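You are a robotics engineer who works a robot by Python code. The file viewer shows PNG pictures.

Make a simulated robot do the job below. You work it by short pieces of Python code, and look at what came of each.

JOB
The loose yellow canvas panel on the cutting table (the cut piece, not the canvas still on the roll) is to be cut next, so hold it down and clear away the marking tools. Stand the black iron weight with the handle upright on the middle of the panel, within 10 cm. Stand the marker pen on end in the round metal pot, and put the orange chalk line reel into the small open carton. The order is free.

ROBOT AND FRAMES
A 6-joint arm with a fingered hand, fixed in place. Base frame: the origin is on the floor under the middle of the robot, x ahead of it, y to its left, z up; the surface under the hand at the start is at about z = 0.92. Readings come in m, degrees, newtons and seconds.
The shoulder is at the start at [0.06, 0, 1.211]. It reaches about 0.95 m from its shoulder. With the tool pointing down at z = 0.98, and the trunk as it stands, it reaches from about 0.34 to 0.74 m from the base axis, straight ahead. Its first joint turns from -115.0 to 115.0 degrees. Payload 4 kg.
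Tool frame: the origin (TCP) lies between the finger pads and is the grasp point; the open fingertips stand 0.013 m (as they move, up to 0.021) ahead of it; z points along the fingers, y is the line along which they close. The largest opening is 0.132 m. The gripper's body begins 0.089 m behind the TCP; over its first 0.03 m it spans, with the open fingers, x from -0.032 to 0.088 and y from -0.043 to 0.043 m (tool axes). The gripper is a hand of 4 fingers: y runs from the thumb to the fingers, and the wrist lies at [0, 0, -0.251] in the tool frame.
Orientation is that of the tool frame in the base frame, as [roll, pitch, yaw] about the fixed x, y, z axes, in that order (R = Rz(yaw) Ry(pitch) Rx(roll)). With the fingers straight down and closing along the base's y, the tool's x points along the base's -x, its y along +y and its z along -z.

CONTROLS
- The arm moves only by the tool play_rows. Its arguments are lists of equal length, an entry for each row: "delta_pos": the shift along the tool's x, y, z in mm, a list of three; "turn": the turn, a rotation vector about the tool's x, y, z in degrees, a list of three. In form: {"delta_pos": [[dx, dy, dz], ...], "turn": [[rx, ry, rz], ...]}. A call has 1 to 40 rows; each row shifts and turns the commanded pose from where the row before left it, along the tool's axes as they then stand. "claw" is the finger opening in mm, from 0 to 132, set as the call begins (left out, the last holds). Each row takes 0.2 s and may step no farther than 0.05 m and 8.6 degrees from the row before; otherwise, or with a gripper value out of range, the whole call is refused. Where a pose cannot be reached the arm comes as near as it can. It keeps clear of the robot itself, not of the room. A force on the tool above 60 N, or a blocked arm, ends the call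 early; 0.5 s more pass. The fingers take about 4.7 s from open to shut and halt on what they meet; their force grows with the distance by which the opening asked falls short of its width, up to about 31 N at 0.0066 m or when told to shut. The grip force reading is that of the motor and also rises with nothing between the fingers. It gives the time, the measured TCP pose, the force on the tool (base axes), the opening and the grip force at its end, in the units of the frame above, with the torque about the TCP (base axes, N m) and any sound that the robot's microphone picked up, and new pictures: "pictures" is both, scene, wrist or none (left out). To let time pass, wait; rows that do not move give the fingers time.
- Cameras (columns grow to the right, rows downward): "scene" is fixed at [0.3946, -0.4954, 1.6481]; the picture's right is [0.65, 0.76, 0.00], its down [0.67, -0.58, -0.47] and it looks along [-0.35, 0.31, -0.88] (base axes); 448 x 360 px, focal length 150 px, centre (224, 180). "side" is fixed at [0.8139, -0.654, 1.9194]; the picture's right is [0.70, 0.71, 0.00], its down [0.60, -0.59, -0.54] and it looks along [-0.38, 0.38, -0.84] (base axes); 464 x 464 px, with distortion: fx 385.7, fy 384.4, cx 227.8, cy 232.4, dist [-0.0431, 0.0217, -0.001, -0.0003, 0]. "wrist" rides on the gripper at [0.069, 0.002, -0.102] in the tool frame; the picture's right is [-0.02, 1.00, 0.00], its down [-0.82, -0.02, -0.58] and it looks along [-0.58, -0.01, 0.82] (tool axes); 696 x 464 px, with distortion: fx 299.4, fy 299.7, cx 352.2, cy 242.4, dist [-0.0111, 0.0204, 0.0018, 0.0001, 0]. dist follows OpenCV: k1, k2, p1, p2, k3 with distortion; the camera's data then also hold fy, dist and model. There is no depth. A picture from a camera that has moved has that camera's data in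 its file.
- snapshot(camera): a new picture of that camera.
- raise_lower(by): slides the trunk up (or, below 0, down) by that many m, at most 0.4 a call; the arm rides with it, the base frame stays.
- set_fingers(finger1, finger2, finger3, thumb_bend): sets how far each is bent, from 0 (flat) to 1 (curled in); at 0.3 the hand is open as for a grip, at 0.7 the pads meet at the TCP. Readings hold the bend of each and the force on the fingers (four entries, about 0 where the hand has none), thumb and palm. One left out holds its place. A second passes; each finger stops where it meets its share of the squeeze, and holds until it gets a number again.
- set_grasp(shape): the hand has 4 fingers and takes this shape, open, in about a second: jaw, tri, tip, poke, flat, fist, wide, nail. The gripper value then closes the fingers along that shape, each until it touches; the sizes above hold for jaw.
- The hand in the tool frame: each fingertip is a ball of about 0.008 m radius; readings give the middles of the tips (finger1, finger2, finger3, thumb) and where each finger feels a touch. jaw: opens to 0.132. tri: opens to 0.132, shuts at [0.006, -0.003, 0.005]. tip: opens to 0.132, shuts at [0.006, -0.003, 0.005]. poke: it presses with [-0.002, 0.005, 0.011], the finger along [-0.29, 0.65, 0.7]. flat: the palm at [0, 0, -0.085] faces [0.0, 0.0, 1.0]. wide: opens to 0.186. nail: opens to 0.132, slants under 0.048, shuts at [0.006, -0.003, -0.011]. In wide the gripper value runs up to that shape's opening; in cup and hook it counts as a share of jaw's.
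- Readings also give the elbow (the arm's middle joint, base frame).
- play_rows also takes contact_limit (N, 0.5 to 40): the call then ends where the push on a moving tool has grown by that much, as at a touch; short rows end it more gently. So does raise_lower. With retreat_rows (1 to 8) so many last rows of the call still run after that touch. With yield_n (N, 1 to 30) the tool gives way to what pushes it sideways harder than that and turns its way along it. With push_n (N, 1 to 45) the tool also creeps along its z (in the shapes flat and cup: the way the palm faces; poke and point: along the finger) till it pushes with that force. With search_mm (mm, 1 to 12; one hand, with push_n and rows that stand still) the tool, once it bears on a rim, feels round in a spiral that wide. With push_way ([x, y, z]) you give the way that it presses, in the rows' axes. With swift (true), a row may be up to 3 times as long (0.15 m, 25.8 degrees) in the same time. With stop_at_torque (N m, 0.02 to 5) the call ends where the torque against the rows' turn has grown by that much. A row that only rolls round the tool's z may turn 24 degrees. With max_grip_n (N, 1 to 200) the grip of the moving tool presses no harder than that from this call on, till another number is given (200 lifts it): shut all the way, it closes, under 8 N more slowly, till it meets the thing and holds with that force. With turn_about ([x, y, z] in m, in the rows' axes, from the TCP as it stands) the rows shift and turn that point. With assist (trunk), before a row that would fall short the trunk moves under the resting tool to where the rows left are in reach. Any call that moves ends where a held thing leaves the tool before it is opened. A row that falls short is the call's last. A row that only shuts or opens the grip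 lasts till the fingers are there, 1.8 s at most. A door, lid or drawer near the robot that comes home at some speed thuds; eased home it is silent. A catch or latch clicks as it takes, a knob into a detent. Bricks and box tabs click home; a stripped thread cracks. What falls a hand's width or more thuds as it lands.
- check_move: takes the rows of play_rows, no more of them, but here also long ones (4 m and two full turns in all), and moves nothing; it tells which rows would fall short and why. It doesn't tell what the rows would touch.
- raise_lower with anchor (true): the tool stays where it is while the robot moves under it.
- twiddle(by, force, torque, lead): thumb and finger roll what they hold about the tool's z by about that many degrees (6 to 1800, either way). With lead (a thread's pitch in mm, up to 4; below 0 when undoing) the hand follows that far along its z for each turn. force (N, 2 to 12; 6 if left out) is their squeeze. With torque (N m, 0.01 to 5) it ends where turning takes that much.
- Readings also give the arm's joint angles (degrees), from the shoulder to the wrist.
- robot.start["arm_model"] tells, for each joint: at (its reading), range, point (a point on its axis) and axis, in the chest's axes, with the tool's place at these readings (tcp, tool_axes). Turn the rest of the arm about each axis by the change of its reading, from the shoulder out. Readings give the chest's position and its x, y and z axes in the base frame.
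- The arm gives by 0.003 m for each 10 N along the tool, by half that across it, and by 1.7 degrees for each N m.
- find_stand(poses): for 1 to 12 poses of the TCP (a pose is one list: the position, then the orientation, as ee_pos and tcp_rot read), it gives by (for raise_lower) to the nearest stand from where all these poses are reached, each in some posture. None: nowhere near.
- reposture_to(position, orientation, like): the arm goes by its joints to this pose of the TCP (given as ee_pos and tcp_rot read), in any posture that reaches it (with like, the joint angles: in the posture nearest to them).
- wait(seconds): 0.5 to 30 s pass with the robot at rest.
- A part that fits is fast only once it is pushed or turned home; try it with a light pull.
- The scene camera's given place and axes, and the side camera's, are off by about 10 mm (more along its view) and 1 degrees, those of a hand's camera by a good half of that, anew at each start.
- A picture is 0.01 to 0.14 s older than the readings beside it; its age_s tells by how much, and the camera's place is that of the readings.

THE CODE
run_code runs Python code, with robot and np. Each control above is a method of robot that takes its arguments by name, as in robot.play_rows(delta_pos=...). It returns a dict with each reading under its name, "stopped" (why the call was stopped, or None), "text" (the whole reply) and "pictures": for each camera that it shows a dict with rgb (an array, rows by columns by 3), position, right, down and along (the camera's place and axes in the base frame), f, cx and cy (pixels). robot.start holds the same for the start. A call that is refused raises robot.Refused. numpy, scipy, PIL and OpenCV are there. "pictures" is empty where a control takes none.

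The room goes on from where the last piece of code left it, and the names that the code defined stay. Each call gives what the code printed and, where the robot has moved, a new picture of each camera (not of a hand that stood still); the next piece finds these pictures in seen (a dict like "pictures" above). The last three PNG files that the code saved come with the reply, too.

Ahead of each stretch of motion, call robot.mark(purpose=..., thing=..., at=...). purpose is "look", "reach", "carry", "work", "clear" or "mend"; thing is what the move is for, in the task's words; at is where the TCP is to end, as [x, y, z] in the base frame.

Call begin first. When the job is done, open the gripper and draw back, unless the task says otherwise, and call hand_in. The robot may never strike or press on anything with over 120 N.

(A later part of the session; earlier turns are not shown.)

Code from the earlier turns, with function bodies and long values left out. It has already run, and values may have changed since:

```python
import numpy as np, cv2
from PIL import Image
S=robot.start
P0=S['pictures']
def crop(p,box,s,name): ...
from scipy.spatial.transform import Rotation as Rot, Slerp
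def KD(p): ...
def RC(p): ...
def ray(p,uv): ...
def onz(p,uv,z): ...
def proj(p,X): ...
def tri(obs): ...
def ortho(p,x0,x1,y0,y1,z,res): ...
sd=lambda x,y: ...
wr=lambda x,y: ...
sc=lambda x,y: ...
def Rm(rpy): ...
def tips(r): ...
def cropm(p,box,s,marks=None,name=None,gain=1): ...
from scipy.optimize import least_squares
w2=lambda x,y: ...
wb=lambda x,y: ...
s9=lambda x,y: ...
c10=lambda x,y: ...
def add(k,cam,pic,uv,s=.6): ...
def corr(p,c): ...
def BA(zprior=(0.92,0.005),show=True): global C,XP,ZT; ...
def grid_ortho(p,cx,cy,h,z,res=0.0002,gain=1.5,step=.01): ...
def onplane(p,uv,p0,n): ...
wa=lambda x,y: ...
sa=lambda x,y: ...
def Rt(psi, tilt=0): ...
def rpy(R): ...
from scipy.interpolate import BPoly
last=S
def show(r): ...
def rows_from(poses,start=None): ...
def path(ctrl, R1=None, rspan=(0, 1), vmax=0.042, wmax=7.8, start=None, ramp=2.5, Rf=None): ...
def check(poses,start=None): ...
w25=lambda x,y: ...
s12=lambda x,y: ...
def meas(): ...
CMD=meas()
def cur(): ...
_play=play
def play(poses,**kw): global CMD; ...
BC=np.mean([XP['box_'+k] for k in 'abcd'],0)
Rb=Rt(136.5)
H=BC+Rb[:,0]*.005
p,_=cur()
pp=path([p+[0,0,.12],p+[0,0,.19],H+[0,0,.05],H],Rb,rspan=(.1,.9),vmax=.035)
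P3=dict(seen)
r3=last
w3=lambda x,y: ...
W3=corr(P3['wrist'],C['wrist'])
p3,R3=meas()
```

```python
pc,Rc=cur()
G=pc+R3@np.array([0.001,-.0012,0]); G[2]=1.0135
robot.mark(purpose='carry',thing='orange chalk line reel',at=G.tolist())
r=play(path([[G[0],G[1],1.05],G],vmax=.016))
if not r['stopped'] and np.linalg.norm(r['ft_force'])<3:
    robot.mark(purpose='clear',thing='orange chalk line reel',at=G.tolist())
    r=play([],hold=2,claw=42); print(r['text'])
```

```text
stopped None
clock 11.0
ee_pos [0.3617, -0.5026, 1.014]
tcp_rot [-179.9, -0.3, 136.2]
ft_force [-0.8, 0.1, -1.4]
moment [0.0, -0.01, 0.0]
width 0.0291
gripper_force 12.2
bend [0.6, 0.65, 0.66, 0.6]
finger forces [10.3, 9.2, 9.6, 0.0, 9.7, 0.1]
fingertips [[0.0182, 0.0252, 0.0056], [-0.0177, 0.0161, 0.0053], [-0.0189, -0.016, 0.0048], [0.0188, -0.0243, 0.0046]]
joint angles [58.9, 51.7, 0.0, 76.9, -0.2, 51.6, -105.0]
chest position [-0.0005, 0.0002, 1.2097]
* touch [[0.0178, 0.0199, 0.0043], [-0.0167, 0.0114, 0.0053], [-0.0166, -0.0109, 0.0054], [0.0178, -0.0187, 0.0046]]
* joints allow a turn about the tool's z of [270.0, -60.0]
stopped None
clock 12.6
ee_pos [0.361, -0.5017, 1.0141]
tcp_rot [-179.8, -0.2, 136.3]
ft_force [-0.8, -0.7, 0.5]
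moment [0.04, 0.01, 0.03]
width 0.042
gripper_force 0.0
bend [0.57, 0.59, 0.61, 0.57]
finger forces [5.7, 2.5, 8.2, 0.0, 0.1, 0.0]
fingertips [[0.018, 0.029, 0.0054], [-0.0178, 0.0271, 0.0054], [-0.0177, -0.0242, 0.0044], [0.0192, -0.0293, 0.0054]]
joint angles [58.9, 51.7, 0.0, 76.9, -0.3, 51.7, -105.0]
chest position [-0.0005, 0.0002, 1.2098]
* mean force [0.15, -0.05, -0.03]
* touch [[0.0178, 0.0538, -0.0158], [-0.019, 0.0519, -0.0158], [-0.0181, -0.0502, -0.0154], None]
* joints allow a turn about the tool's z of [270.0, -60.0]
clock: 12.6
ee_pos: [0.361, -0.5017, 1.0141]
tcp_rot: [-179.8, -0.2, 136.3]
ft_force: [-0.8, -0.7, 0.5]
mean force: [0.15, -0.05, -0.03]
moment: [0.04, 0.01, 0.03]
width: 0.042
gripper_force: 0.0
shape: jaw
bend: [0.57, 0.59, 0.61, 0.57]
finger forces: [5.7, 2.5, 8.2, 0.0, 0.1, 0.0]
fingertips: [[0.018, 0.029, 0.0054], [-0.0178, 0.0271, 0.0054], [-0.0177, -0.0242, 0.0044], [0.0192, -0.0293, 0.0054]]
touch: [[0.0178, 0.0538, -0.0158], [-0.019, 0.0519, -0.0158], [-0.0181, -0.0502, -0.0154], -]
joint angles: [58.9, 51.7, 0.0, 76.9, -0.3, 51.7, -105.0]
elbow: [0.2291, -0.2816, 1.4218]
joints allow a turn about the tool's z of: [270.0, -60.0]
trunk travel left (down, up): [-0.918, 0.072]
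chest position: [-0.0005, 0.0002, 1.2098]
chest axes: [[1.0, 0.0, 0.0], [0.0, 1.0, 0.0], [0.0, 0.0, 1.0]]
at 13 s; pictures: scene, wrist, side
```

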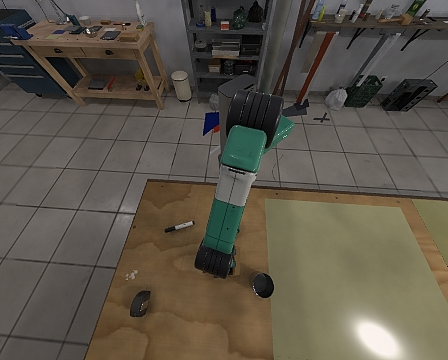

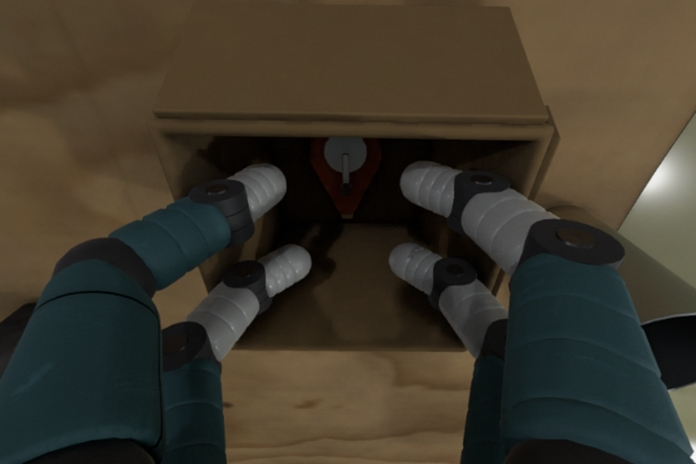

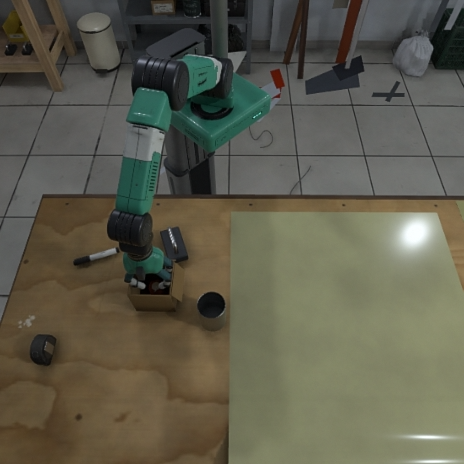

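```python
Q0={k:corr(P0[k],C[k]) for k in P0}; W=Q0['wrist']
cap=onz(W,wr(167,137),ZT+.01); tail=onz(W,wr(528,286),ZT+.009); md=tail-cap; ML=np.linalg.norm(md); md/=ML; mpsi=np.degrees(np.arctan2(md[1],md[0])); print(cap,tail,ML,mpsi)
pc,Rc=cur()
robot.mark(purpose='clear',thing='small open carton',at=[pc[0],pc[1],1.07])
r=play([],hold=1,claw=31)
if max(r['finger forces'])<1:
    G=cap+md*.029; H=G.copy(); H[2]=.985
    pp=path([pc+[0,0,.09],pc+[0,0,.13],H+[0,0,.13],H+[0,0,.07],H],Rt(mpsi),rspan=(.12,.92),wmax=8.2)
    for q,_ in pp: print(q)
    if 'every row is in reach' in check(pp):
        robot.mark(purpose='reach',thing='marker pen',at=[G[0],G[1],.935])
        play(pp)
```

```text
[ 0.1188 -0.6207  0.9304] [ 0.173  -0.497   0.9294] 0.13503149114807825 66.34560540487699
stopped None
clock 13.7
ee_pos [0.361, -0.5016, 1.0139]
tcp_rot [-179.9, -0.2, 136.2]
ft_force [-0.2, -0.1, 0.6]
moment [0.01, 0.03, 0.0]
width 0.0298
gripper_force 0.0
bend [0.62, 0.62, 0.62, 0.61]
finger forces [0.0, 0.0, 0.0, 0.0, 0.0, 0.0]
fingertips [[0.018, 0.0225, 0.0051], [-0.0183, 0.0219, 0.0048], [-0.0181, -0.0208, 0.0047], [0.0179, -0.0222, 0.0047]]
joint angles [58.9, 51.7, 0.0, 76.9, -0.2, 51.6, -105.0]
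chest position [-0.0005, 0.0002, 1.2097]
* mean force [0.16, -0.09, 0.25]
* joints allow a turn about the tool's z of [270.0, -60.0]
[ 0.3609 -0.5024  1.0245]
[ 0.3593 -0.503   1.051 ]
[ 0.3445 -0.5089  1.0861]
[ 0.3188 -0.5191  1.1023]
[ 0.2934 -0.5293  1.1076]
[ 0.2679 -0.5394  1.108 ]
[ 0.2426 -0.5495  1.105 ]
[ 0.2178 -0.5594  1.0989]
[ 0.1936 -0.569   1.0897]
[ 0.1705 -0.5782  1.0765]
[ 0.1489 -0.5868  1.0565]
[ 0.1331 -0.593   1.0224]
[ 0.1305 -0.5941  0.996 ]
[ 0.1305 -0.5941  0.985 ]
14 rows: every row is in reach
fingertips at the last pose, as now bent (base frame): [[0.158, -0.585, 0.98], [0.143, -0.618, 0.98], [0.103, -0.601, 0.981], [0.118, -0.568, 0.981]]
stopped None
clock 17.1
ee_pos [0.1303, -0.5941, 0.9846]
tcp_rot [-179.9, -0.2, 66.1]
ft_force [-0.3, -0.2, 0.6]
moment [0.02, -0.02, -0.03]
width 0.031
gripper_force 0.0
bend [0.61, 0.61, 0.61, 0.61]
finger forces [0.0, 0.0, 0.0, 0.1, 0.0, 0.0]
fingertips [[0.0181, 0.0228, 0.0049], [-0.0181, 0.0229, 0.0054], [-0.0178, -0.0235, 0.0051], [0.0178, -0.0234, 0.0047]]
joint angles [83.3, 55.8, 0.0, 73.6, 0.0, 50.7, -59.5]
chest position [-0.0005, 0.0002, 1.2098]
* joints allow a turn about the tool's z of [230.0, -110.0]
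at 17 s; pictures: scene, wrist, side
```

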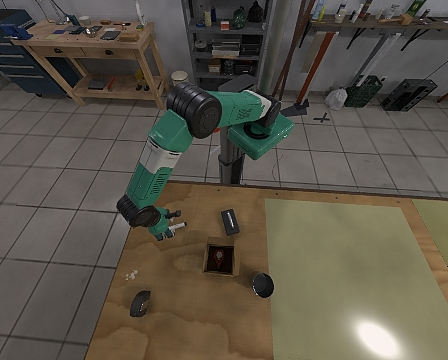

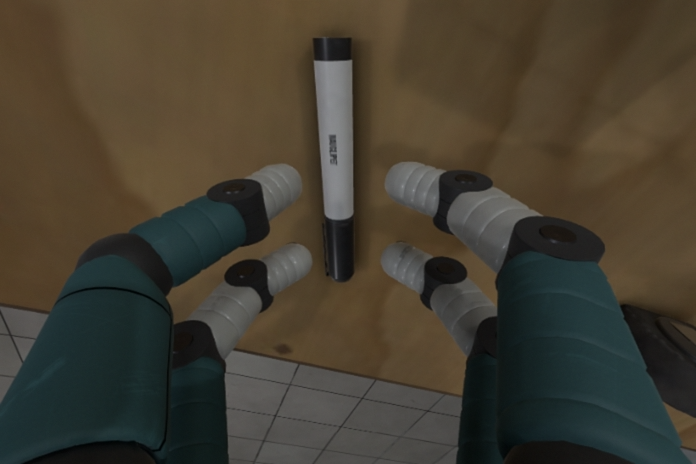

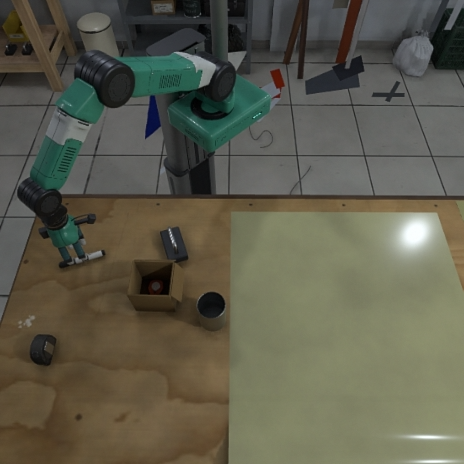

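```python
P4=dict(seen); r4=last; W4=corr(P4['wrist'],C['wrist']); p4,R4=meas()
cropm(P4['wrist'],(250,20,430,300),4,proj(W4,np.vstack([tips(r4),cap,tail])),'a.png',2)
cropm(P4['side'],(40,205,120,285),12,proj(corr(P4['side'],C['side']),tips(r4)),'b.png',1.5)
cropm(P4['wrist'],(300,205,380,295),10,None,'c.png',3)
print(proj(W4,XP['knot0']))
```

```text
[[281.8899 347.5165]]
at 17 s; pictures: a.png, b.png, c.png
```

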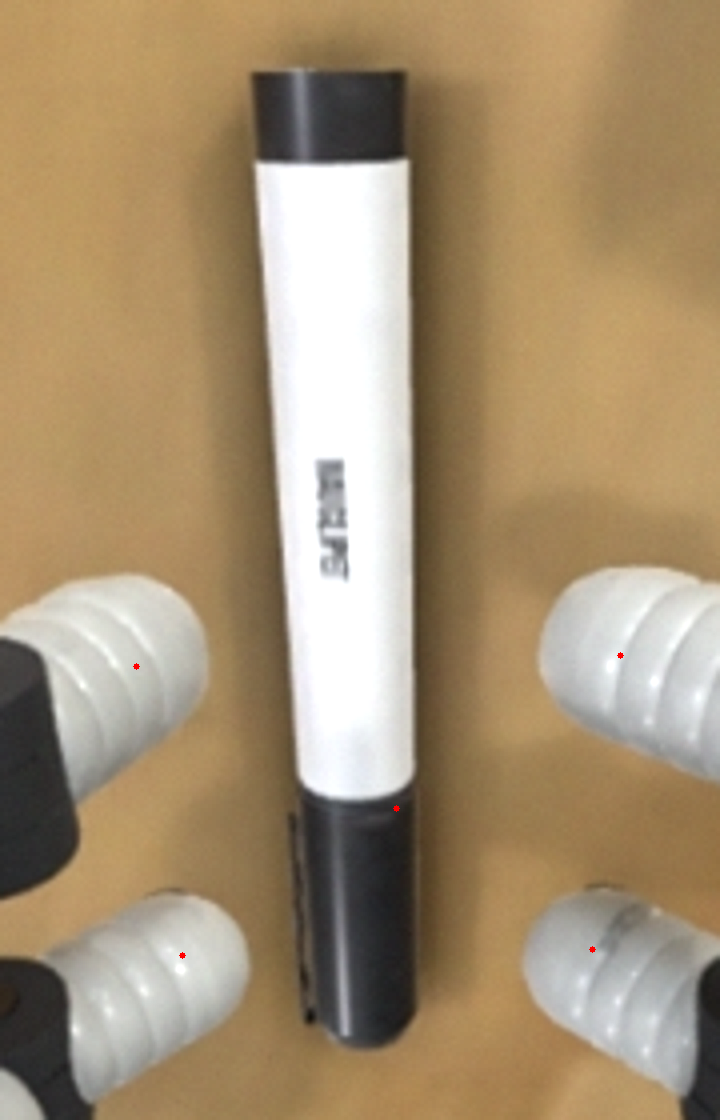

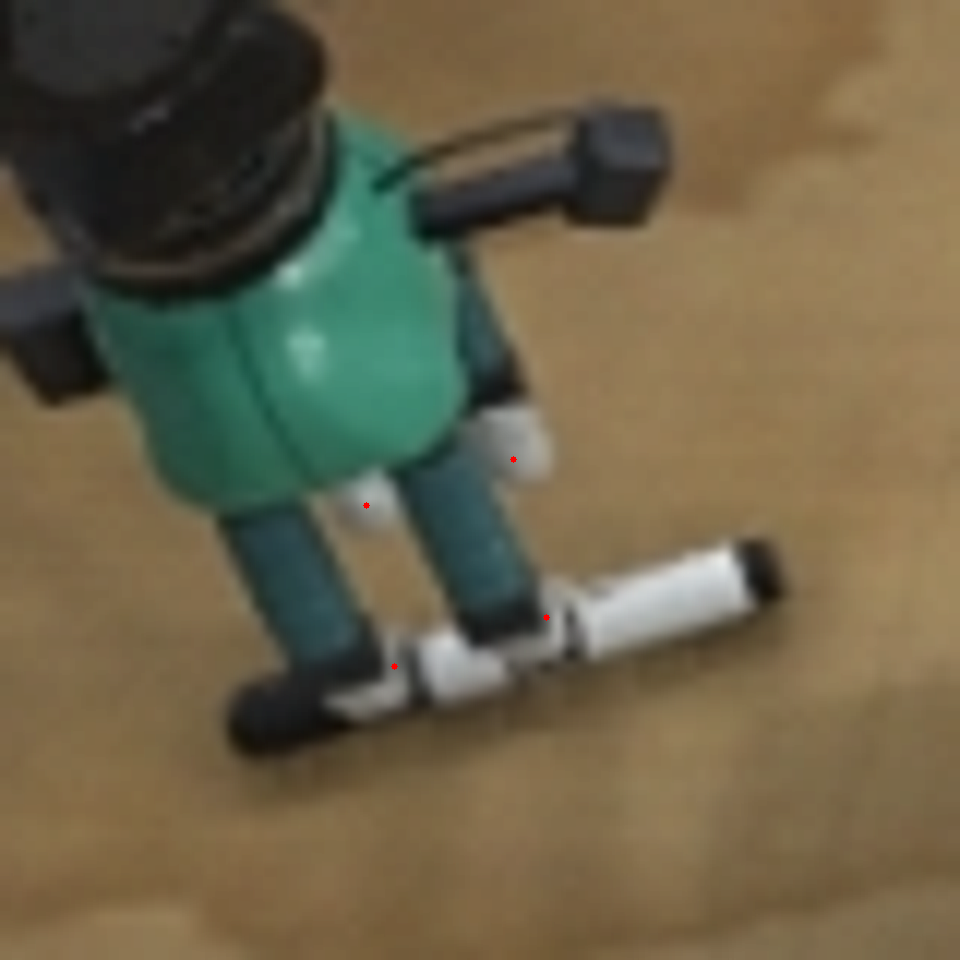

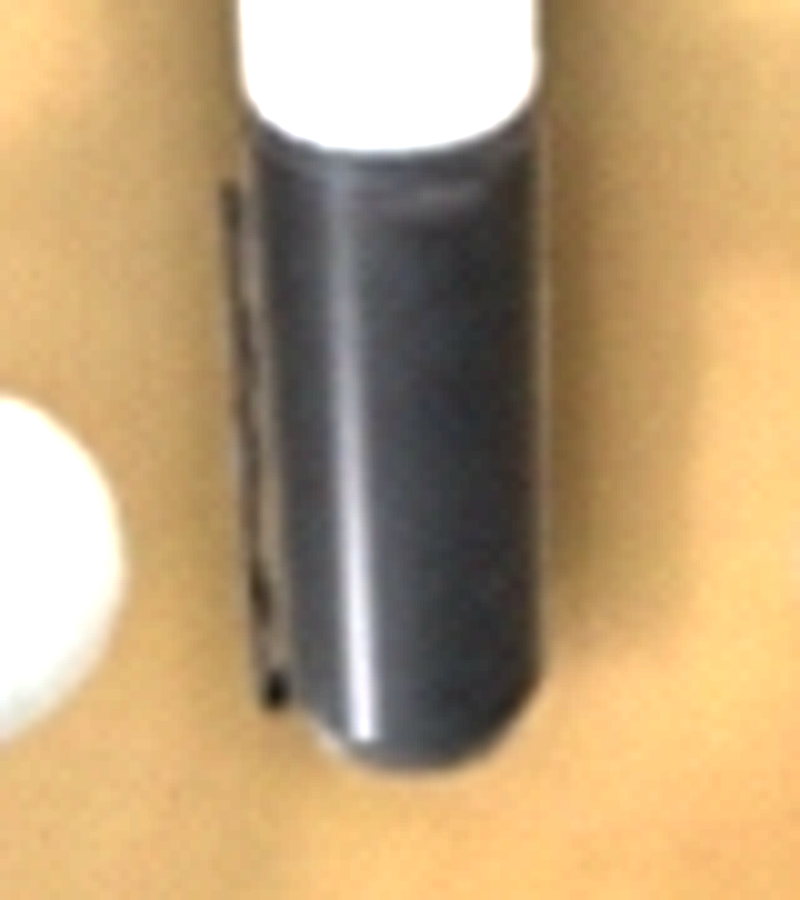

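```python
P5={k:robot.snapshot(camera=k)['pictures'][k] for k in ['wrist','side','scene']}
d=lambda a,b:np.clip(np.abs(a['rgb'].astype(int)-b['rgb'])*3,0,255).astype('u1')
Image.fromarray(np.hstack([d(P5['wrist'],P4['wrist']),d(P5['side'],P0['side'])])).save('a.png')
w4_=lambda x,y:(250+x/4-.5,20+y/4-.5)
for n,uv in dict(tl=(251,72),tr=(407,71),bl=(256,163),br=(410,160),el=(299,785),er=(415,780),cl=(318,1020),cr=(417,1012),clip=(291,815),clip2=(306,1020)).items():
    X=onz(W4,w4_(*uv),ZT+.0095); print(n,X,(X-p4)@R4)
S4=corr(P4['side'],C['side']); s4=lambda x,y:(40+x/12-.5,205+y/12-.5)
print(tri([(W4,w4_(333,161)),(S4,s4(742,575))]),tri([(W4,w4_(357,783)),(S4,s4(420,672))]))
```

```text
tl [ 0.1437 -0.5304  0.9299] [ 0.0635 -0.0135  0.0549]
tr [ 0.159  -0.5373  0.9299] [0.0634 0.0033 0.0549]
bl [ 0.1401 -0.5379  0.9299] [ 0.0551 -0.0137  0.0549]
br [ 0.1559 -0.5448  0.9299] [0.0552 0.0035 0.0549]
el [ 0.1071 -0.6111  0.9299] [-0.0251 -0.0142  0.0546]
er [ 0.1233 -0.6176  0.9299] [-0.0245  0.0032  0.0546]
cl [ 0.0883 -0.654   0.9299] [-0.072  -0.0141  0.0545]
cr [ 0.1046 -0.6595  0.9299] [-0.0704  0.0031  0.0544]
clip [ 0.1036 -0.6152  0.9299] [-0.0303 -0.0158  0.0546]
clip2 [ 0.0864 -0.6531  0.9299] [-0.0719 -0.0161  0.0545]
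(array([ 0.148 , -0.5413,  0.9297]), [array([-0. , -0.1]), array([-0.,  0.])]) (array([ 0.1152, -0.6142,  0.9304]), [array([-0.1,  0.2]), array([0., 0.])])
at 18 s; pictures: a.png
```

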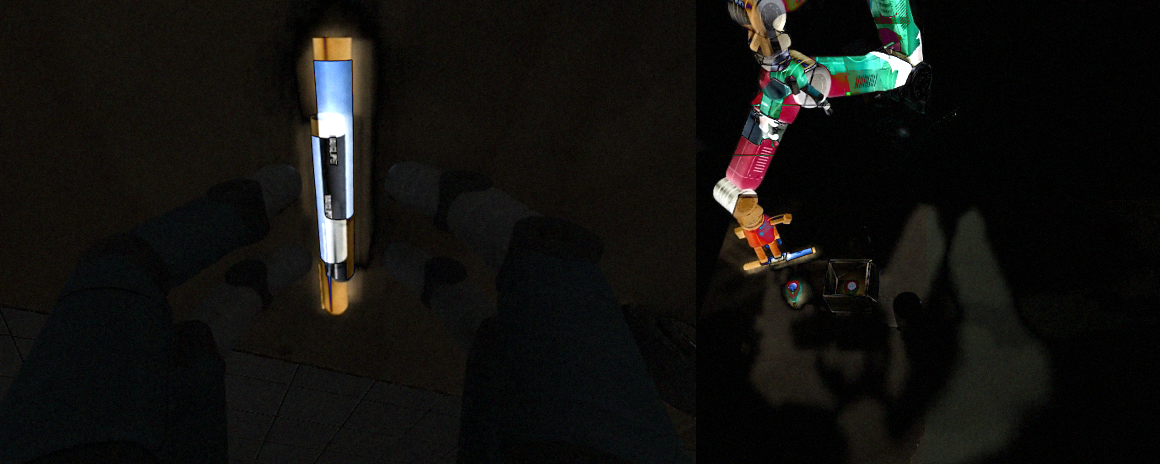

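```python
A=robot.snapshot(camera='wrist'); B=robot.snapshot(camera='side'); A2=robot.snapshot(camera='wrist')
P6={'wrist':A2['pictures']['wrist'],'side':B['pictures']['side']}
print(A['text'],A2['text'])
Image.fromarray(np.hstack([P5['wrist']['rgb'][:,200:500],A['pictures']['wrist']['rgb'][:,200:500],P6['wrist']['rgb'][:,200:500],d(P6['wrist'],P5['wrist'])[:,200:500],P6['side']['rgb']])).save('a.png')
cropm(P6['wrist'],(250,90,430,370),4,None,'b.png',2);
```

```text
taken taken
at 18 s; pictures: a.png, b.png
```

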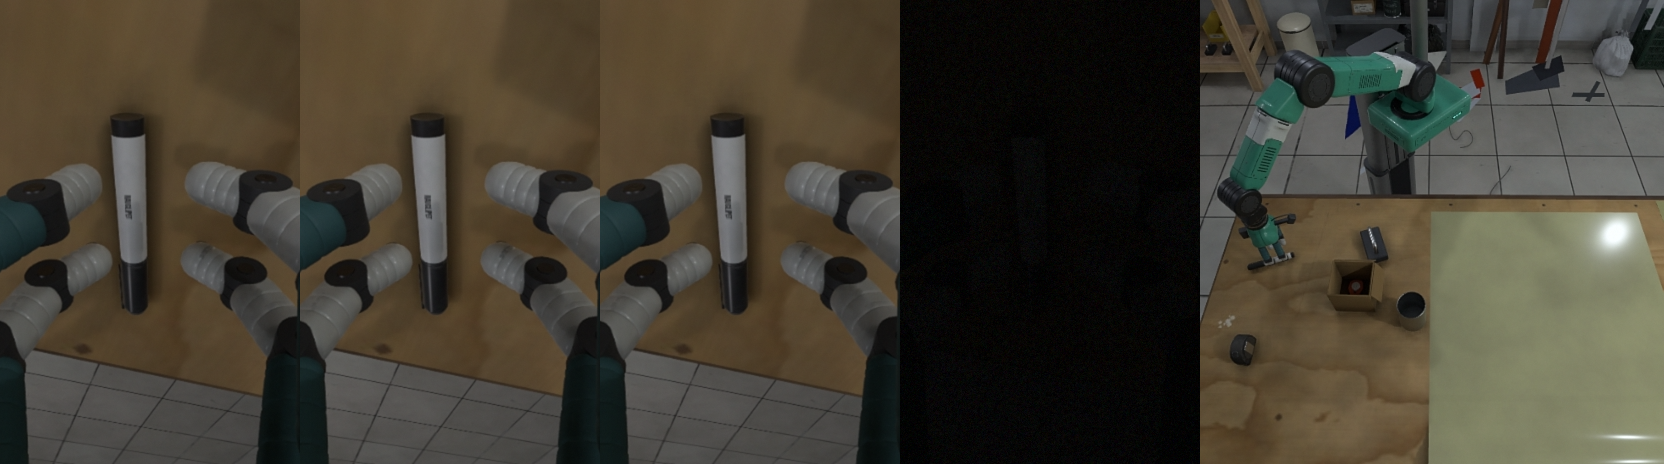

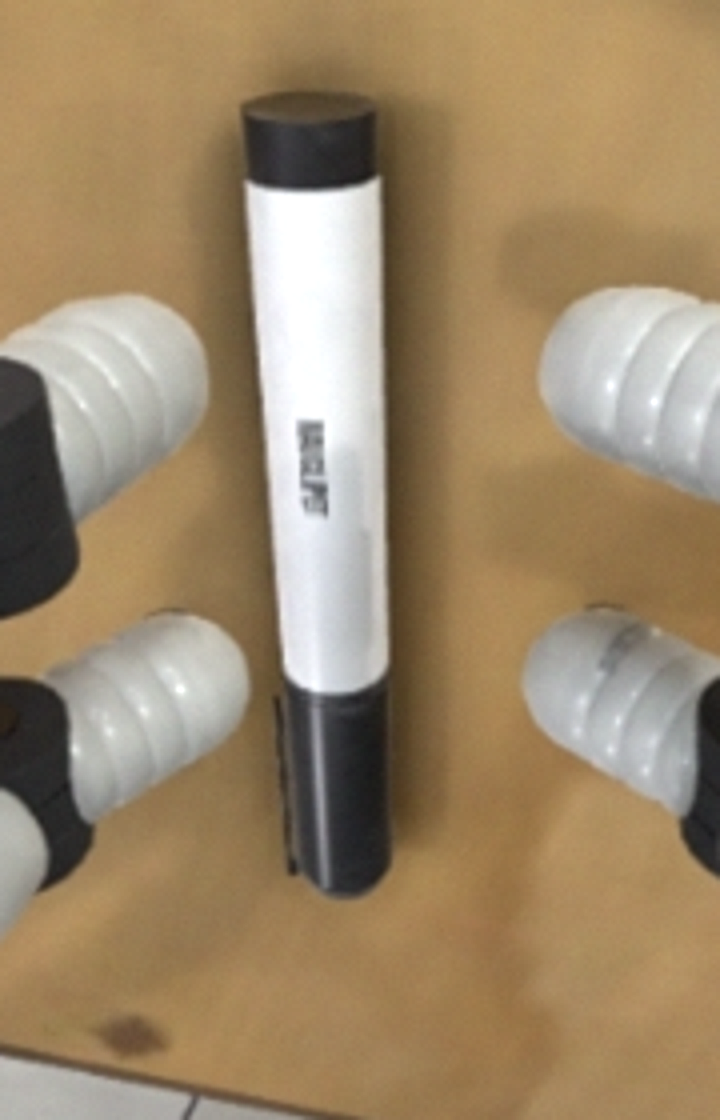

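```python
W6=corr(P6['wrist'],C['wrist']); w6=lambda x,y:(250+x/4-.5,90+y/4-.5)
M={n:onz(W6,w6(*uv),ZT+.009) for n,uv in dict(tl=(241,108),tr=(378,106),bl=(245,180),br=(381,177),el=(286,678),er=(388,674),cl=(301,874),cr=(391,867)).items()}
for n in M: print(n,M[n],(M[n]-p4)@R4)
cap=(M['cl']+M['cr'])/2; tail=(M['tl']+M['tr'])/2; md=tail-cap; ML=np.linalg.norm(md); md/=ML; mpsi=np.degrees(np.arctan2(md[1],md[0])); print(cap,tail,ML,mpsi)
G=cap+md*.029+R4[:,1]*-.0005; G[2]=.940
pp=path([G+[0,0,.045],G+[0,0,.035],G],Rt(mpsi),vmax=.025)
robot.mark(purpose='reach',thing='marker pen',at=[G[0],G[1],.934])
play(pp);
```

```text
tl [ 0.1269 -0.5581  0.9294] [ 0.0314 -0.0175  0.0553]
tr [ 0.1424 -0.565   0.9294] [ 0.0313 -0.0006  0.0553]
bl [ 0.1231 -0.5659  0.9294] [ 0.0227 -0.0179  0.0553]
br [ 0.1391 -0.5729  0.9294] [ 0.0228 -0.0005  0.0553]
el [ 0.0896 -0.6399  0.9294] [-0.0586 -0.0185  0.055 ]
er [ 0.1054 -0.6463  0.9294] [-0.058  -0.0015  0.055 ]
cl [ 0.0698 -0.6831  0.9294] [-0.1061 -0.0191  0.0549]
cr [ 0.0861 -0.6886  0.9294] [-0.1045 -0.002   0.0548]
[ 0.078  -0.6858  0.9294] [ 0.1347 -0.5615  0.9294] 0.13662451201229467 65.47625552420597
stopped None
clock 19.4
ee_pos [0.0886, -0.6584, 0.9404]
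tcp_rot [-179.7, -0.1, 65.2]
ft_force [0.1, 0.3, -0.3]
moment [0.01, -0.03, -0.01]
width 0.031
gripper_force 0.0
bend [0.61, 0.61, 0.61, 0.61]
finger forces [0.0, 0.0, 0.0, 0.0, 0.0, 0.0]
fingertips [[0.0181, 0.0228, 0.0049], [-0.0181, 0.0229, 0.0054], [-0.0178, -0.0235, 0.0051], [0.0178, -0.0234, 0.0047]]
joint angles [87.4, 70.4, 0.0, 48.9, -0.3, 60.8, -62.5]
chest position [-0.0005, 0.0002, 1.2098]
* joints allow a turn about the tool's z of [230.0, -110.0]
at 19 s; pictures: scene, wrist, side
```

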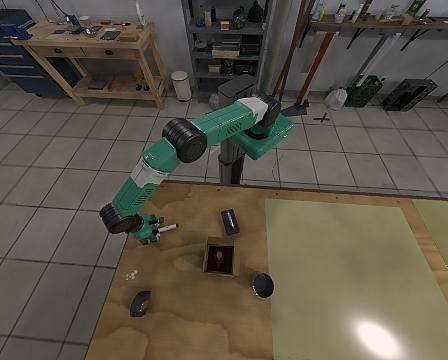

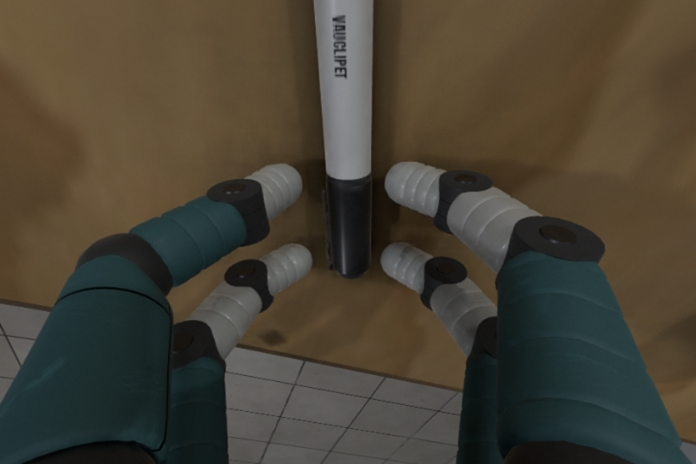

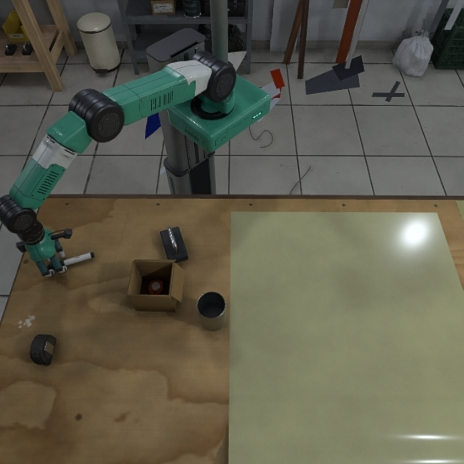

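```python
P7=dict(seen); r7=last
pc,Rc=cur()
r=play([(pc+[0,0,-.003],Rc),(pc+[0,0,-.005],Rc),(pc+[0,0,-.0065],Rc)],contact_limit=3)
if abs(r['ft_force'][2])<7:
    r=play([],hold=2,claw=0,max_grip_n=10)
```

```text
stopped None
clock 20.3
ee_pos [0.0889, -0.6576, 0.9341]
tcp_rot [-179.7, -0.1, 65.2]
ft_force [-0.7, 0.3, 1.3]
moment [-0.01, 0.02, 0.02]
width 0.031
gripper_force 0.0
bend [0.61, 0.61, 0.61, 0.61]
finger forces [0.0, 0.7, 0.5, 0.0, 0.0, 0.0]
fingertips [[0.0181, 0.0228, 0.0049], [-0.0181, 0.0229, 0.0054], [-0.0178, -0.0235, 0.0051], [0.0178, -0.0234, 0.0047]]
joint angles [87.4, 70.8, 0.0, 49.2, -0.3, 60.1, -62.4]
chest position [-0.0005, 0.0003, 1.2098]
* touch [None, [-0.018, 0.0223, 0.0141], [-0.0193, -0.0224, 0.0155], None]
* joints allow a turn about the tool's z of [230.0, -110.0]
stopped None
clock 21.7
ee_pos [0.0887, -0.6575, 0.9338]
tcp_rot [-179.7, -0.2, 65.2]
ft_force [-0.3, -0.5, 1.0]
moment [0.02, 0.0, 0.0]
width 0.0137
gripper_force 9.7
bend [0.66, 0.66, 0.66, 0.67]
finger forces [8.3, 8.9, 8.6, 0.0, 9.1, 0.0]
fingertips [[0.0182, 0.0156, 0.0051], [-0.0176, 0.0167, 0.0048], [-0.0177, -0.0155, 0.005], [0.019, -0.0128, 0.0043]]
joint angles [87.4, 70.8, 0.0, 49.2, -0.3, 60.2, -62.4]
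chest position [-0.0005, 0.0003, 1.2097]
* mean force [-0.14, 0.26, 1.55]
* touch [[0.017, 0.0107, 0.0049], [-0.0177, 0.0103, 0.0054], [-0.0178, -0.0097, 0.0047], [0.0169, -0.0081, 0.0054]]
* joints allow a turn about the tool's z of [230.0, -110.0]
at 22 s; pictures: scene, wrist, side
```

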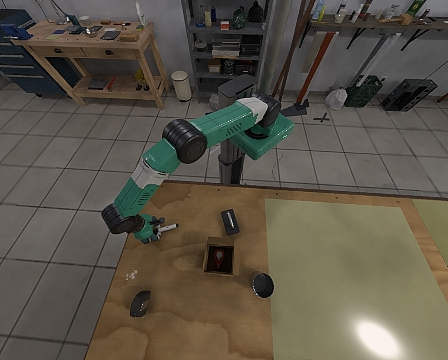

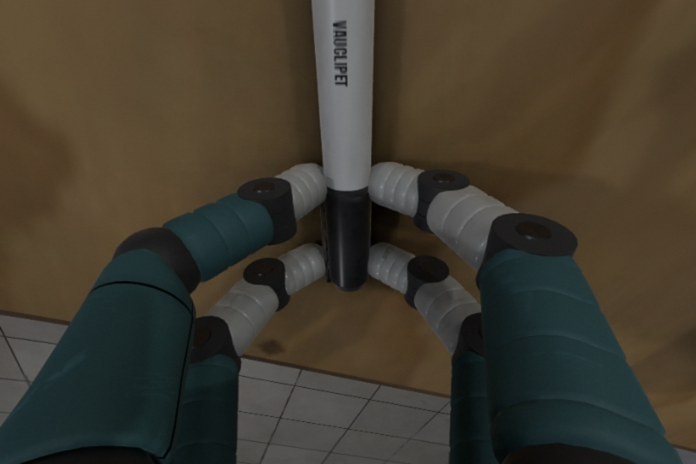

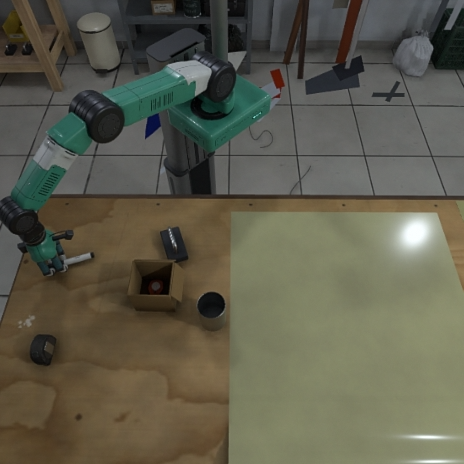

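```python
P8=dict(seen); r8=last
AM=S['arm_model']
def FK(q):
    R=np.eye(3);t=np.zeros(3);J=[]
    for a,a0,pt,ax in zip(q,AM['at'],AM['point'],AM['axis']):
        pt=np.array(pt);ax=np.array(ax);J.append(R@pt+t)
        if not ax.any(): continue
        Q=Rot.from_rotvec(ax/np.linalg.norm(ax)*np.radians(a-a0)).as_matrix(); t=t+R@(pt-Q@pt); R=R@Q
    ch=np.array(last['chest position'])
    return R@np.array(AM['tcp'])+t+ch,R@np.array(AM['tool_axes']).T,np.array(J)+ch
def IK(p,R,q0):
    def f(q):
        a,A,_=FK(q); return np.r_[(a-p)*1000,Rot.from_matrix(A.T@R).as_rotvec(degrees=True)*3,(q-q0)*.02]
    return least_squares(f,np.array(q0,float)).x
SH=np.array([.0595,.0002])
def azi(p): return np.degrees(np.arctan2(p[1]-SH[1],p[0]-SH[0]))
def Rarm(p,tilt,roll): return Rt(azi(p)+180,tilt)@Rot.from_euler('z',roll,degrees=True).as_matrix()
def sm(u,a,b):
    t=np.clip((u-a)/(b-a),0,1); return t*t*(3-2*t)
POT=XP['pot'].copy(); TL=82
Rp=Rarm(POT,TL,0); out=np.array([np.cos(np.radians(azi(POT))),np.sin(np.radians(azi(POT))),0])
mt=np.array([.108,.001,.005])
H=POT+[0,0,.03]-out*.006-Rp@mt; print(H)
pc,Rc=cur(); roll0=Rot.from_matrix(Rarm(pc,0,0).T@Rc).as_rotvec(degrees=True); print(roll0)
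ctrl=[pc+[0,0,.16],pc+[.03,.02,.30],H+[-.12,-.08,.07],H+[0,0,.03],H]
Bz=BPoly(np.array([pc]+ctrl)[:,None,:],[0,1])
pp=path(ctrl,Rf=lambda u:Rarm(Bz(u),TL*sm(u,.1,.97),roll0[2]*(1-sm(u,.04,.9))),vmax=.04,wmax=7.5)
q=np.array(last['joint angles'])
for p,R in pp:
    q=IK(p,R,q); print(p,'tip',p+R@mt,'cam',p+R@[.088,0,-.1],np.round(q))
check(pp)
G=H.copy();G[2]=1.05; q=IK(G,Rp,q); print(np.round(q),FK(q)[2])
```

```text
[ 0.5285 -0.4449  1.1562]
[ 0.      0.     27.1327]
[ 0.0896 -0.6592  0.9446] tip [ 0.1353 -0.5614  0.9396] cam [ 0.1261 -0.5791  1.0446] [ 87.  70.   0.  49.  -0.  61. -63.]
[ 0.0905 -0.6587  0.9715] tip [ 0.1361 -0.5608  0.9665] cam [ 0.1269 -0.5786  1.0715] [ 87.  68.   0.  49.   0.  63. -63.]
[ 0.0946 -0.6566  1.0109] tip [ 0.1389 -0.5581  1.0059] cam [ 0.13   -0.576   1.1109] [ 87.  64.   0.  49.  -0.  67. -63.]
[ 0.1037 -0.6522  1.0491] tip [ 0.1449 -0.5524  1.0425] cam [ 0.1364 -0.5688  1.1478] [ 86.  60.   0.  51.  -0.  68. -64.]
[ 0.119  -0.645   1.0849] tip [ 0.1552 -0.5437  1.0734] cam [ 0.1471 -0.5553  1.1794] [ 85.  54.   0.  57.  -0.  65. -66.]
[ 0.141  -0.6349  1.1162] tip [ 0.1701 -0.5326  1.097 ] cam [ 0.162  -0.5365  1.2035] [ 83.  48.   0.  65.  -0.  59. -68.]
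[ 0.1679 -0.6226  1.1415] tip [ 0.1888 -0.5205  1.1127] cam [ 0.1799 -0.5149  1.219 ] [ 80.  41.   0.  74.  -0.  51. -70.]
[ 0.1959 -0.6099  1.1599] tip [ 0.2087 -0.5097  1.1211] cam [ 0.198  -0.4945  1.2264] [ 77.  36.   0.  82.   0.  43. -72.]
[ 0.2245 -0.5968  1.1734] tip [ 0.2296 -0.5003  1.1249] cam [ 0.2161 -0.4757  1.2281] [ 75.  32.   0.  89.   0.  34. -74.]
[ 0.2535 -0.5835  1.1834] tip [ 0.2516 -0.4921  1.1256] cam [ 0.2344 -0.4586  1.2256] [ 72.  28.   0.  96.   0.  25. -76.]
[ 0.283  -0.5698  1.1906] tip [ 0.275  -0.4851  1.1239] cam [ 0.2531 -0.4434  1.2199] [ 69.  26.   0. 102.   0.  16. -78.]
[ 0.313  -0.5558  1.1955] tip [ 0.2999 -0.479   1.1205] cam [ 0.2726 -0.4299  1.2114] [ 65.  24.   0. 107.   0.   7. -80.]
[ 0.3434 -0.5414  1.1984] tip [ 0.3266 -0.4737  1.1157] cam [ 0.2931 -0.4181  1.2006] [ 62.  23.   0. 112.  -0.  -3. -82.]
[ 0.3743 -0.5264  1.1992] tip [ 0.3552 -0.4689  1.1097] cam [ 0.3149 -0.4078  1.1876] [ 59.  23.   0. 116.  -0. -14. -84.]
[ 0.4058 -0.5109  1.1981] tip [ 0.386  -0.4642  1.1027] cam [ 0.3385 -0.3988  1.1726] [ 56.  25.   0. 120.  -0. -25. -85.]
[ 0.4378 -0.4948  1.1948] tip [ 0.4191 -0.4594  1.0944] cam [ 0.3642 -0.3909  1.1556] [ 53.  27.   0. 123.  -0. -36. -87.]
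[ 0.4705 -0.4778  1.1888] tip [ 0.4546 -0.4537  1.0846] cam [ 0.3924 -0.3837  1.136 ] [ 49.  31.   0. 124.  -0. -48. -89.]
[ 0.5036 -0.4597  1.1783] tip [ 0.4927 -0.4464  1.0715] cam [ 0.4234 -0.3761  1.1125] [ 46.  36.   0. 125.  -0. -59. -90.]
[ 0.524  -0.4477  1.1656] tip [ 0.5171 -0.4396  1.058 ] cam [ 0.4436 -0.3702  1.093 ] [ 44.  41.   0. 124.  -0. -66. -90.]
[ 0.5285 -0.4449  1.1562] tip [ 0.5219 -0.4372  1.0486] cam [ 0.4478 -0.3683  1.083 ] [ 44.  42.   0. 124.  -0. -68. -90.]
20 rows: every row is in reach
fingertips at the last pose, as now bent (base frame): [[0.542, -0.435, 1.137], [0.546, -0.438, 1.173], [0.524, -0.461, 1.173], [0.522, -0.456, 1.137]]
[ 44.  58.   0. 120.  -0. -80. -90.] [[ 0.0595  0.0003  1.1097]
 [ 0.0595  0.0003  1.2097]
 [ 0.1315 -0.0681  1.2714]
 [ 0.3138 -0.2415  1.3837]
 [ 0.343  -0.2693  1.2889]
 [ 0.3477 -0.2739  1.085 ]
 [ 0.3981 -0.3215  1.0752]]
at 22 s; pictures: scene, wrist, side
```

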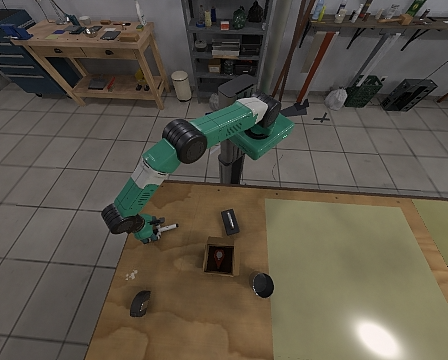

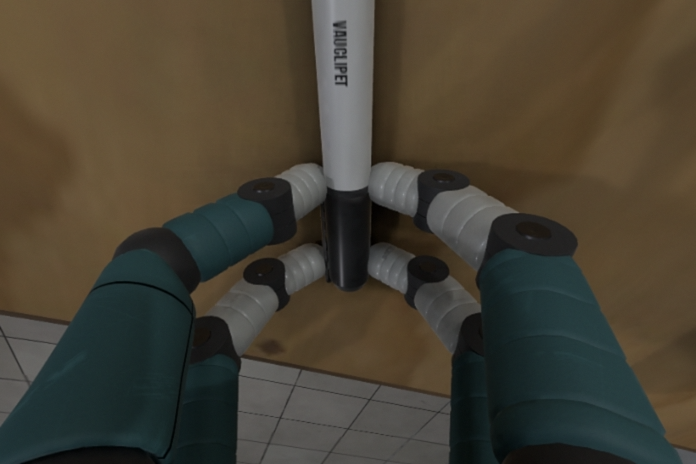

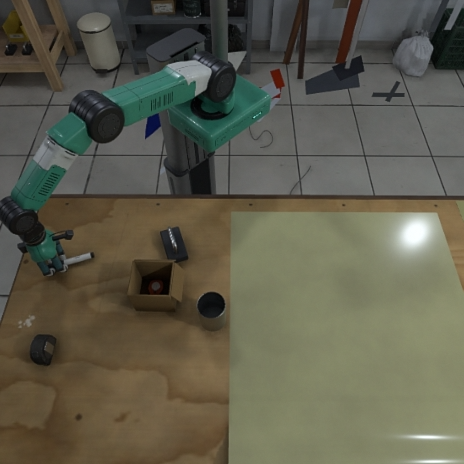

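```python
robot.mark(purpose='carry',thing='marker pen',at=G.tolist())
play(pp);
```

```text
stopped None
clock 26.2
ee_pos [0.528, -0.4441, 1.1579]
tcp_rot [179.4, 81.6, 135.8]
ft_force [-0.4, 0.4, -0.1]
moment [0.01, -0.01, 0.01]
width 0.0137
gripper_force 10.1
bend [0.66, 0.66, 0.66, 0.67]
finger forces [8.6, 8.9, 8.1, 0.0, 9.3, 0.0]
fingertips [[0.0182, 0.0156, 0.0051], [-0.0178, 0.0154, 0.0053], [-0.0177, -0.0155, 0.005], [0.019, -0.0128, 0.0043]]
joint angles [43.3, 42.0, 0.0, 124.0, 0.4, -67.7, -90.0]
chest position [-0.0008, 0.0002, 1.2098]
* touch [[0.0167, 0.01, 0.0042], [-0.0176, 0.0098, 0.0036], [-0.0182, -0.0105, 0.0036], [0.0168, -0.0078, 0.005]]
* joints allow a turn about the tool's z of [260.0, -80.0]
at 26 s; pictures: scene, wrist, side
```

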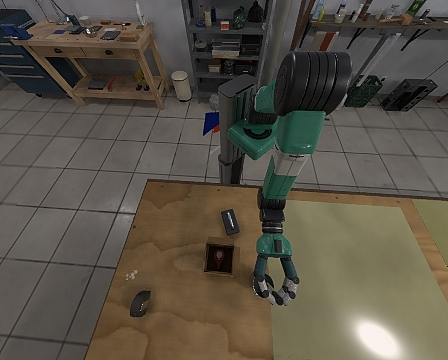

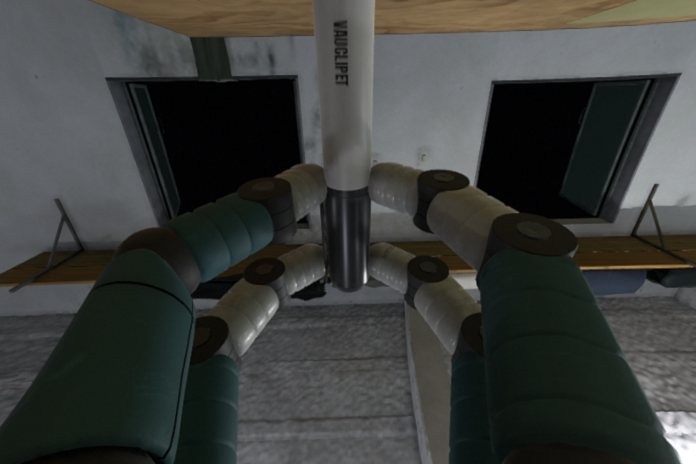

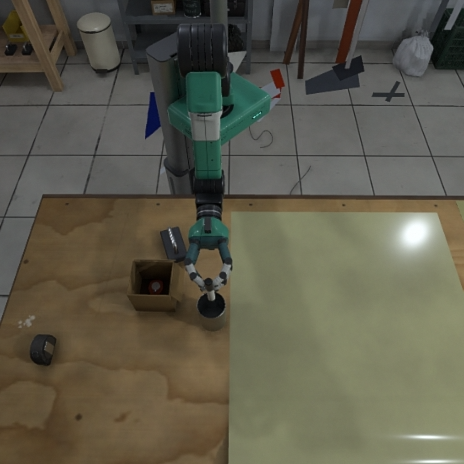

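```python
P9=dict(seen); r9=last; p9,R9=meas()
ring=np.array([POT+.036*np.array([np.cos(a),np.sin(a),0]) for a in np.linspace(0,2*np.pi,13)])
X=np.vstack([ring,p9+R9@mt,p9+R9@[-.028,0,.005]])
a=cropm(P9['side'],(175,255,245,340),10,proj(corr(P9['side'],C['side']),X),gain=1.6)
b=cropm(P9['scene'],(240,235,310,320),10,proj(corr(P9['scene'],C['scene']),X),gain=1.4)
Image.fromarray(np.hstack([a,b])).save('a.png'); print(p9+R9@mt,POT)
```

```text
[ 0.521  -0.4358  1.0503] [ 0.5262 -0.4414  1.0186]
at 26 s; pictures: a.png
```

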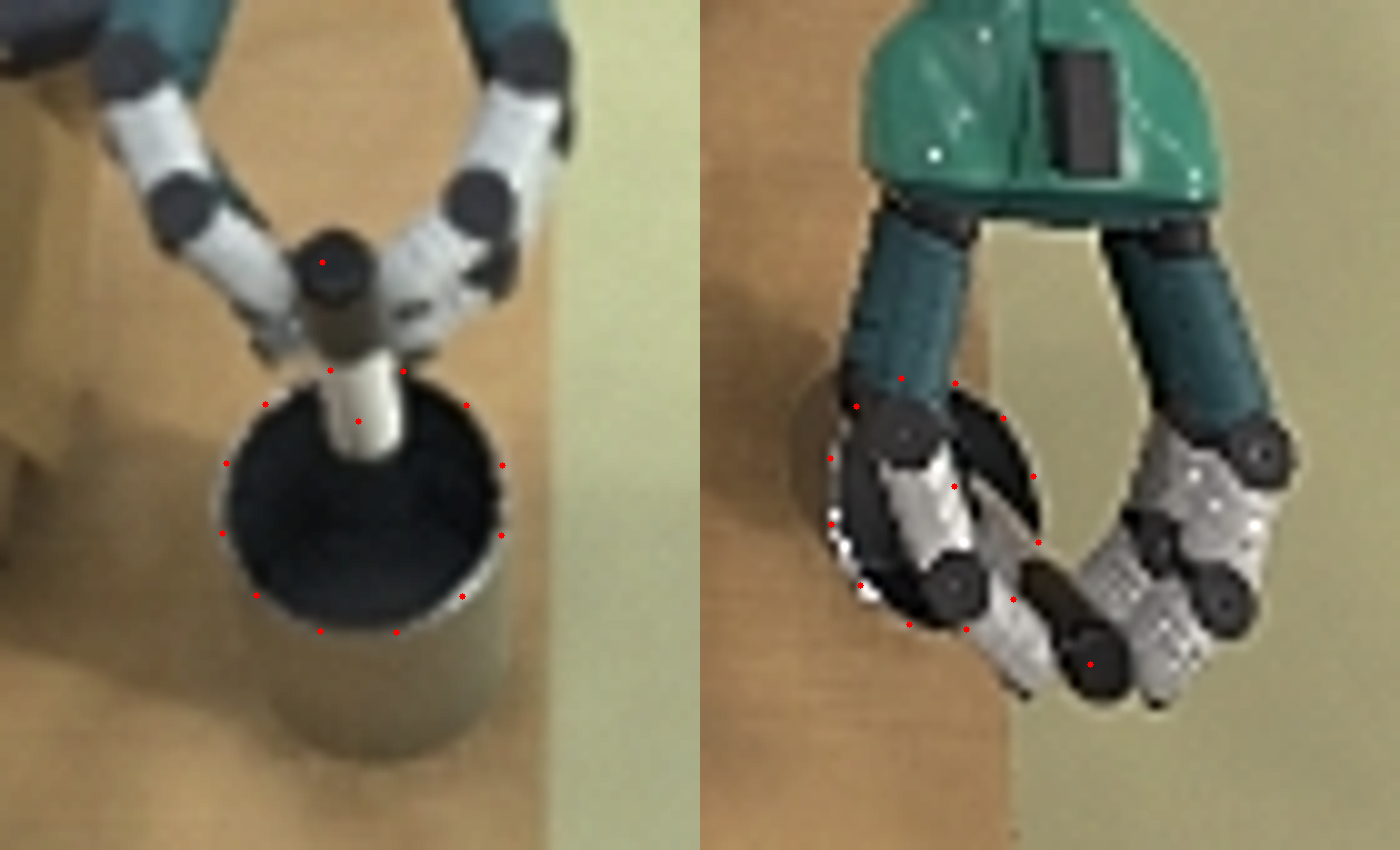

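```python
pc,Rc=cur(); G=pc+out*.002; G[2]=1.054
play(path([G],vmax=.02))
```

```text
stopped None
clock 28.3
ee_pos [0.5307, -0.4453, 1.0529]
tcp_rot [179.4, 81.6, 135.8]
ft_force [-0.6, -0.2, -0.5]
moment [0.01, -0.06, -0.01]
width 0.0137
gripper_force 10.0
bend [0.66, 0.66, 0.66, 0.67]
finger forces [8.6, 8.9, 8.2, 0.0, 9.3, 0.0]
fingertips [[0.0182, 0.0156, 0.0051], [-0.0178, 0.0154, 0.0053], [-0.0177, -0.0155, 0.005], [0.019, -0.0128, 0.0043]]
joint angles [43.3, 57.5, 0.0, 119.9, 0.4, -79.1, -89.9]
chest position [-0.0005, 0.0003, 1.2098]
* touch [[0.0167, 0.0103, 0.0034], [-0.0178, 0.0107, 0.0048], [-0.0184, -0.0092, 0.0035], [0.0169, -0.0078, 0.0051]]
* joints allow a turn about the tool's z of [260.0, -80.0]
at 28 s; pictures: scene, wrist, side
```

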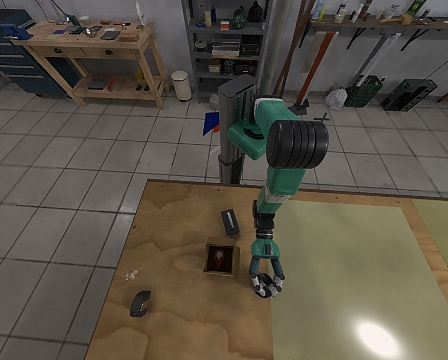

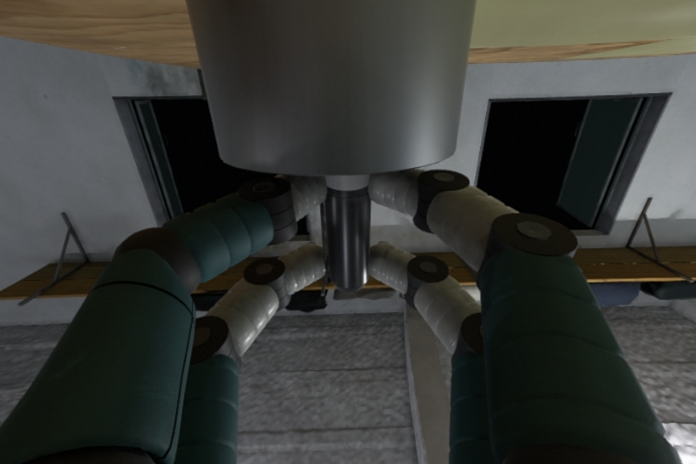

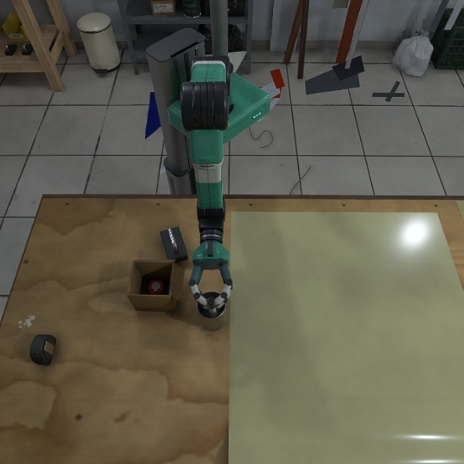

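```python
robot.mark(purpose='clear',thing='marker pen',at=G.tolist())
play([],hold=2,claw=40)
cropm(robot.snapshot(camera='side')['pictures']['side'],(150,215,250,340),8,None,'a.png',1.6);
```

```text
stopped None
clock 29.7
ee_pos [0.5305, -0.4458, 1.0531]
tcp_rot [179.4, 81.6, 135.8]
ft_force [0.3, 0.2, 0.8]
moment [-0.01, 0.0, 0.0]
width 0.0402
gripper_force 0.1
bend [0.58, 0.58, 0.58, 0.58]
finger forces [0.0, 0.0, 0.0, 0.0, 0.0, 0.0]
fingertips [[0.0177, 0.0278, 0.0051], [-0.0178, 0.0287, 0.0045], [-0.0184, -0.0278, 0.0052], [0.0184, -0.0278, 0.0053]]
joint angles [43.4, 57.5, 0.0, 119.9, 0.3, -79.1, -89.9]
chest position [-0.0005, 0.0002, 1.2097]
* mean force [-0.3, -0.15, 0.07]
* joints allow a turn about the tool's z of [260.0, -80.0]
at 30 s; pictures: scene, wrist, side, a.png
```

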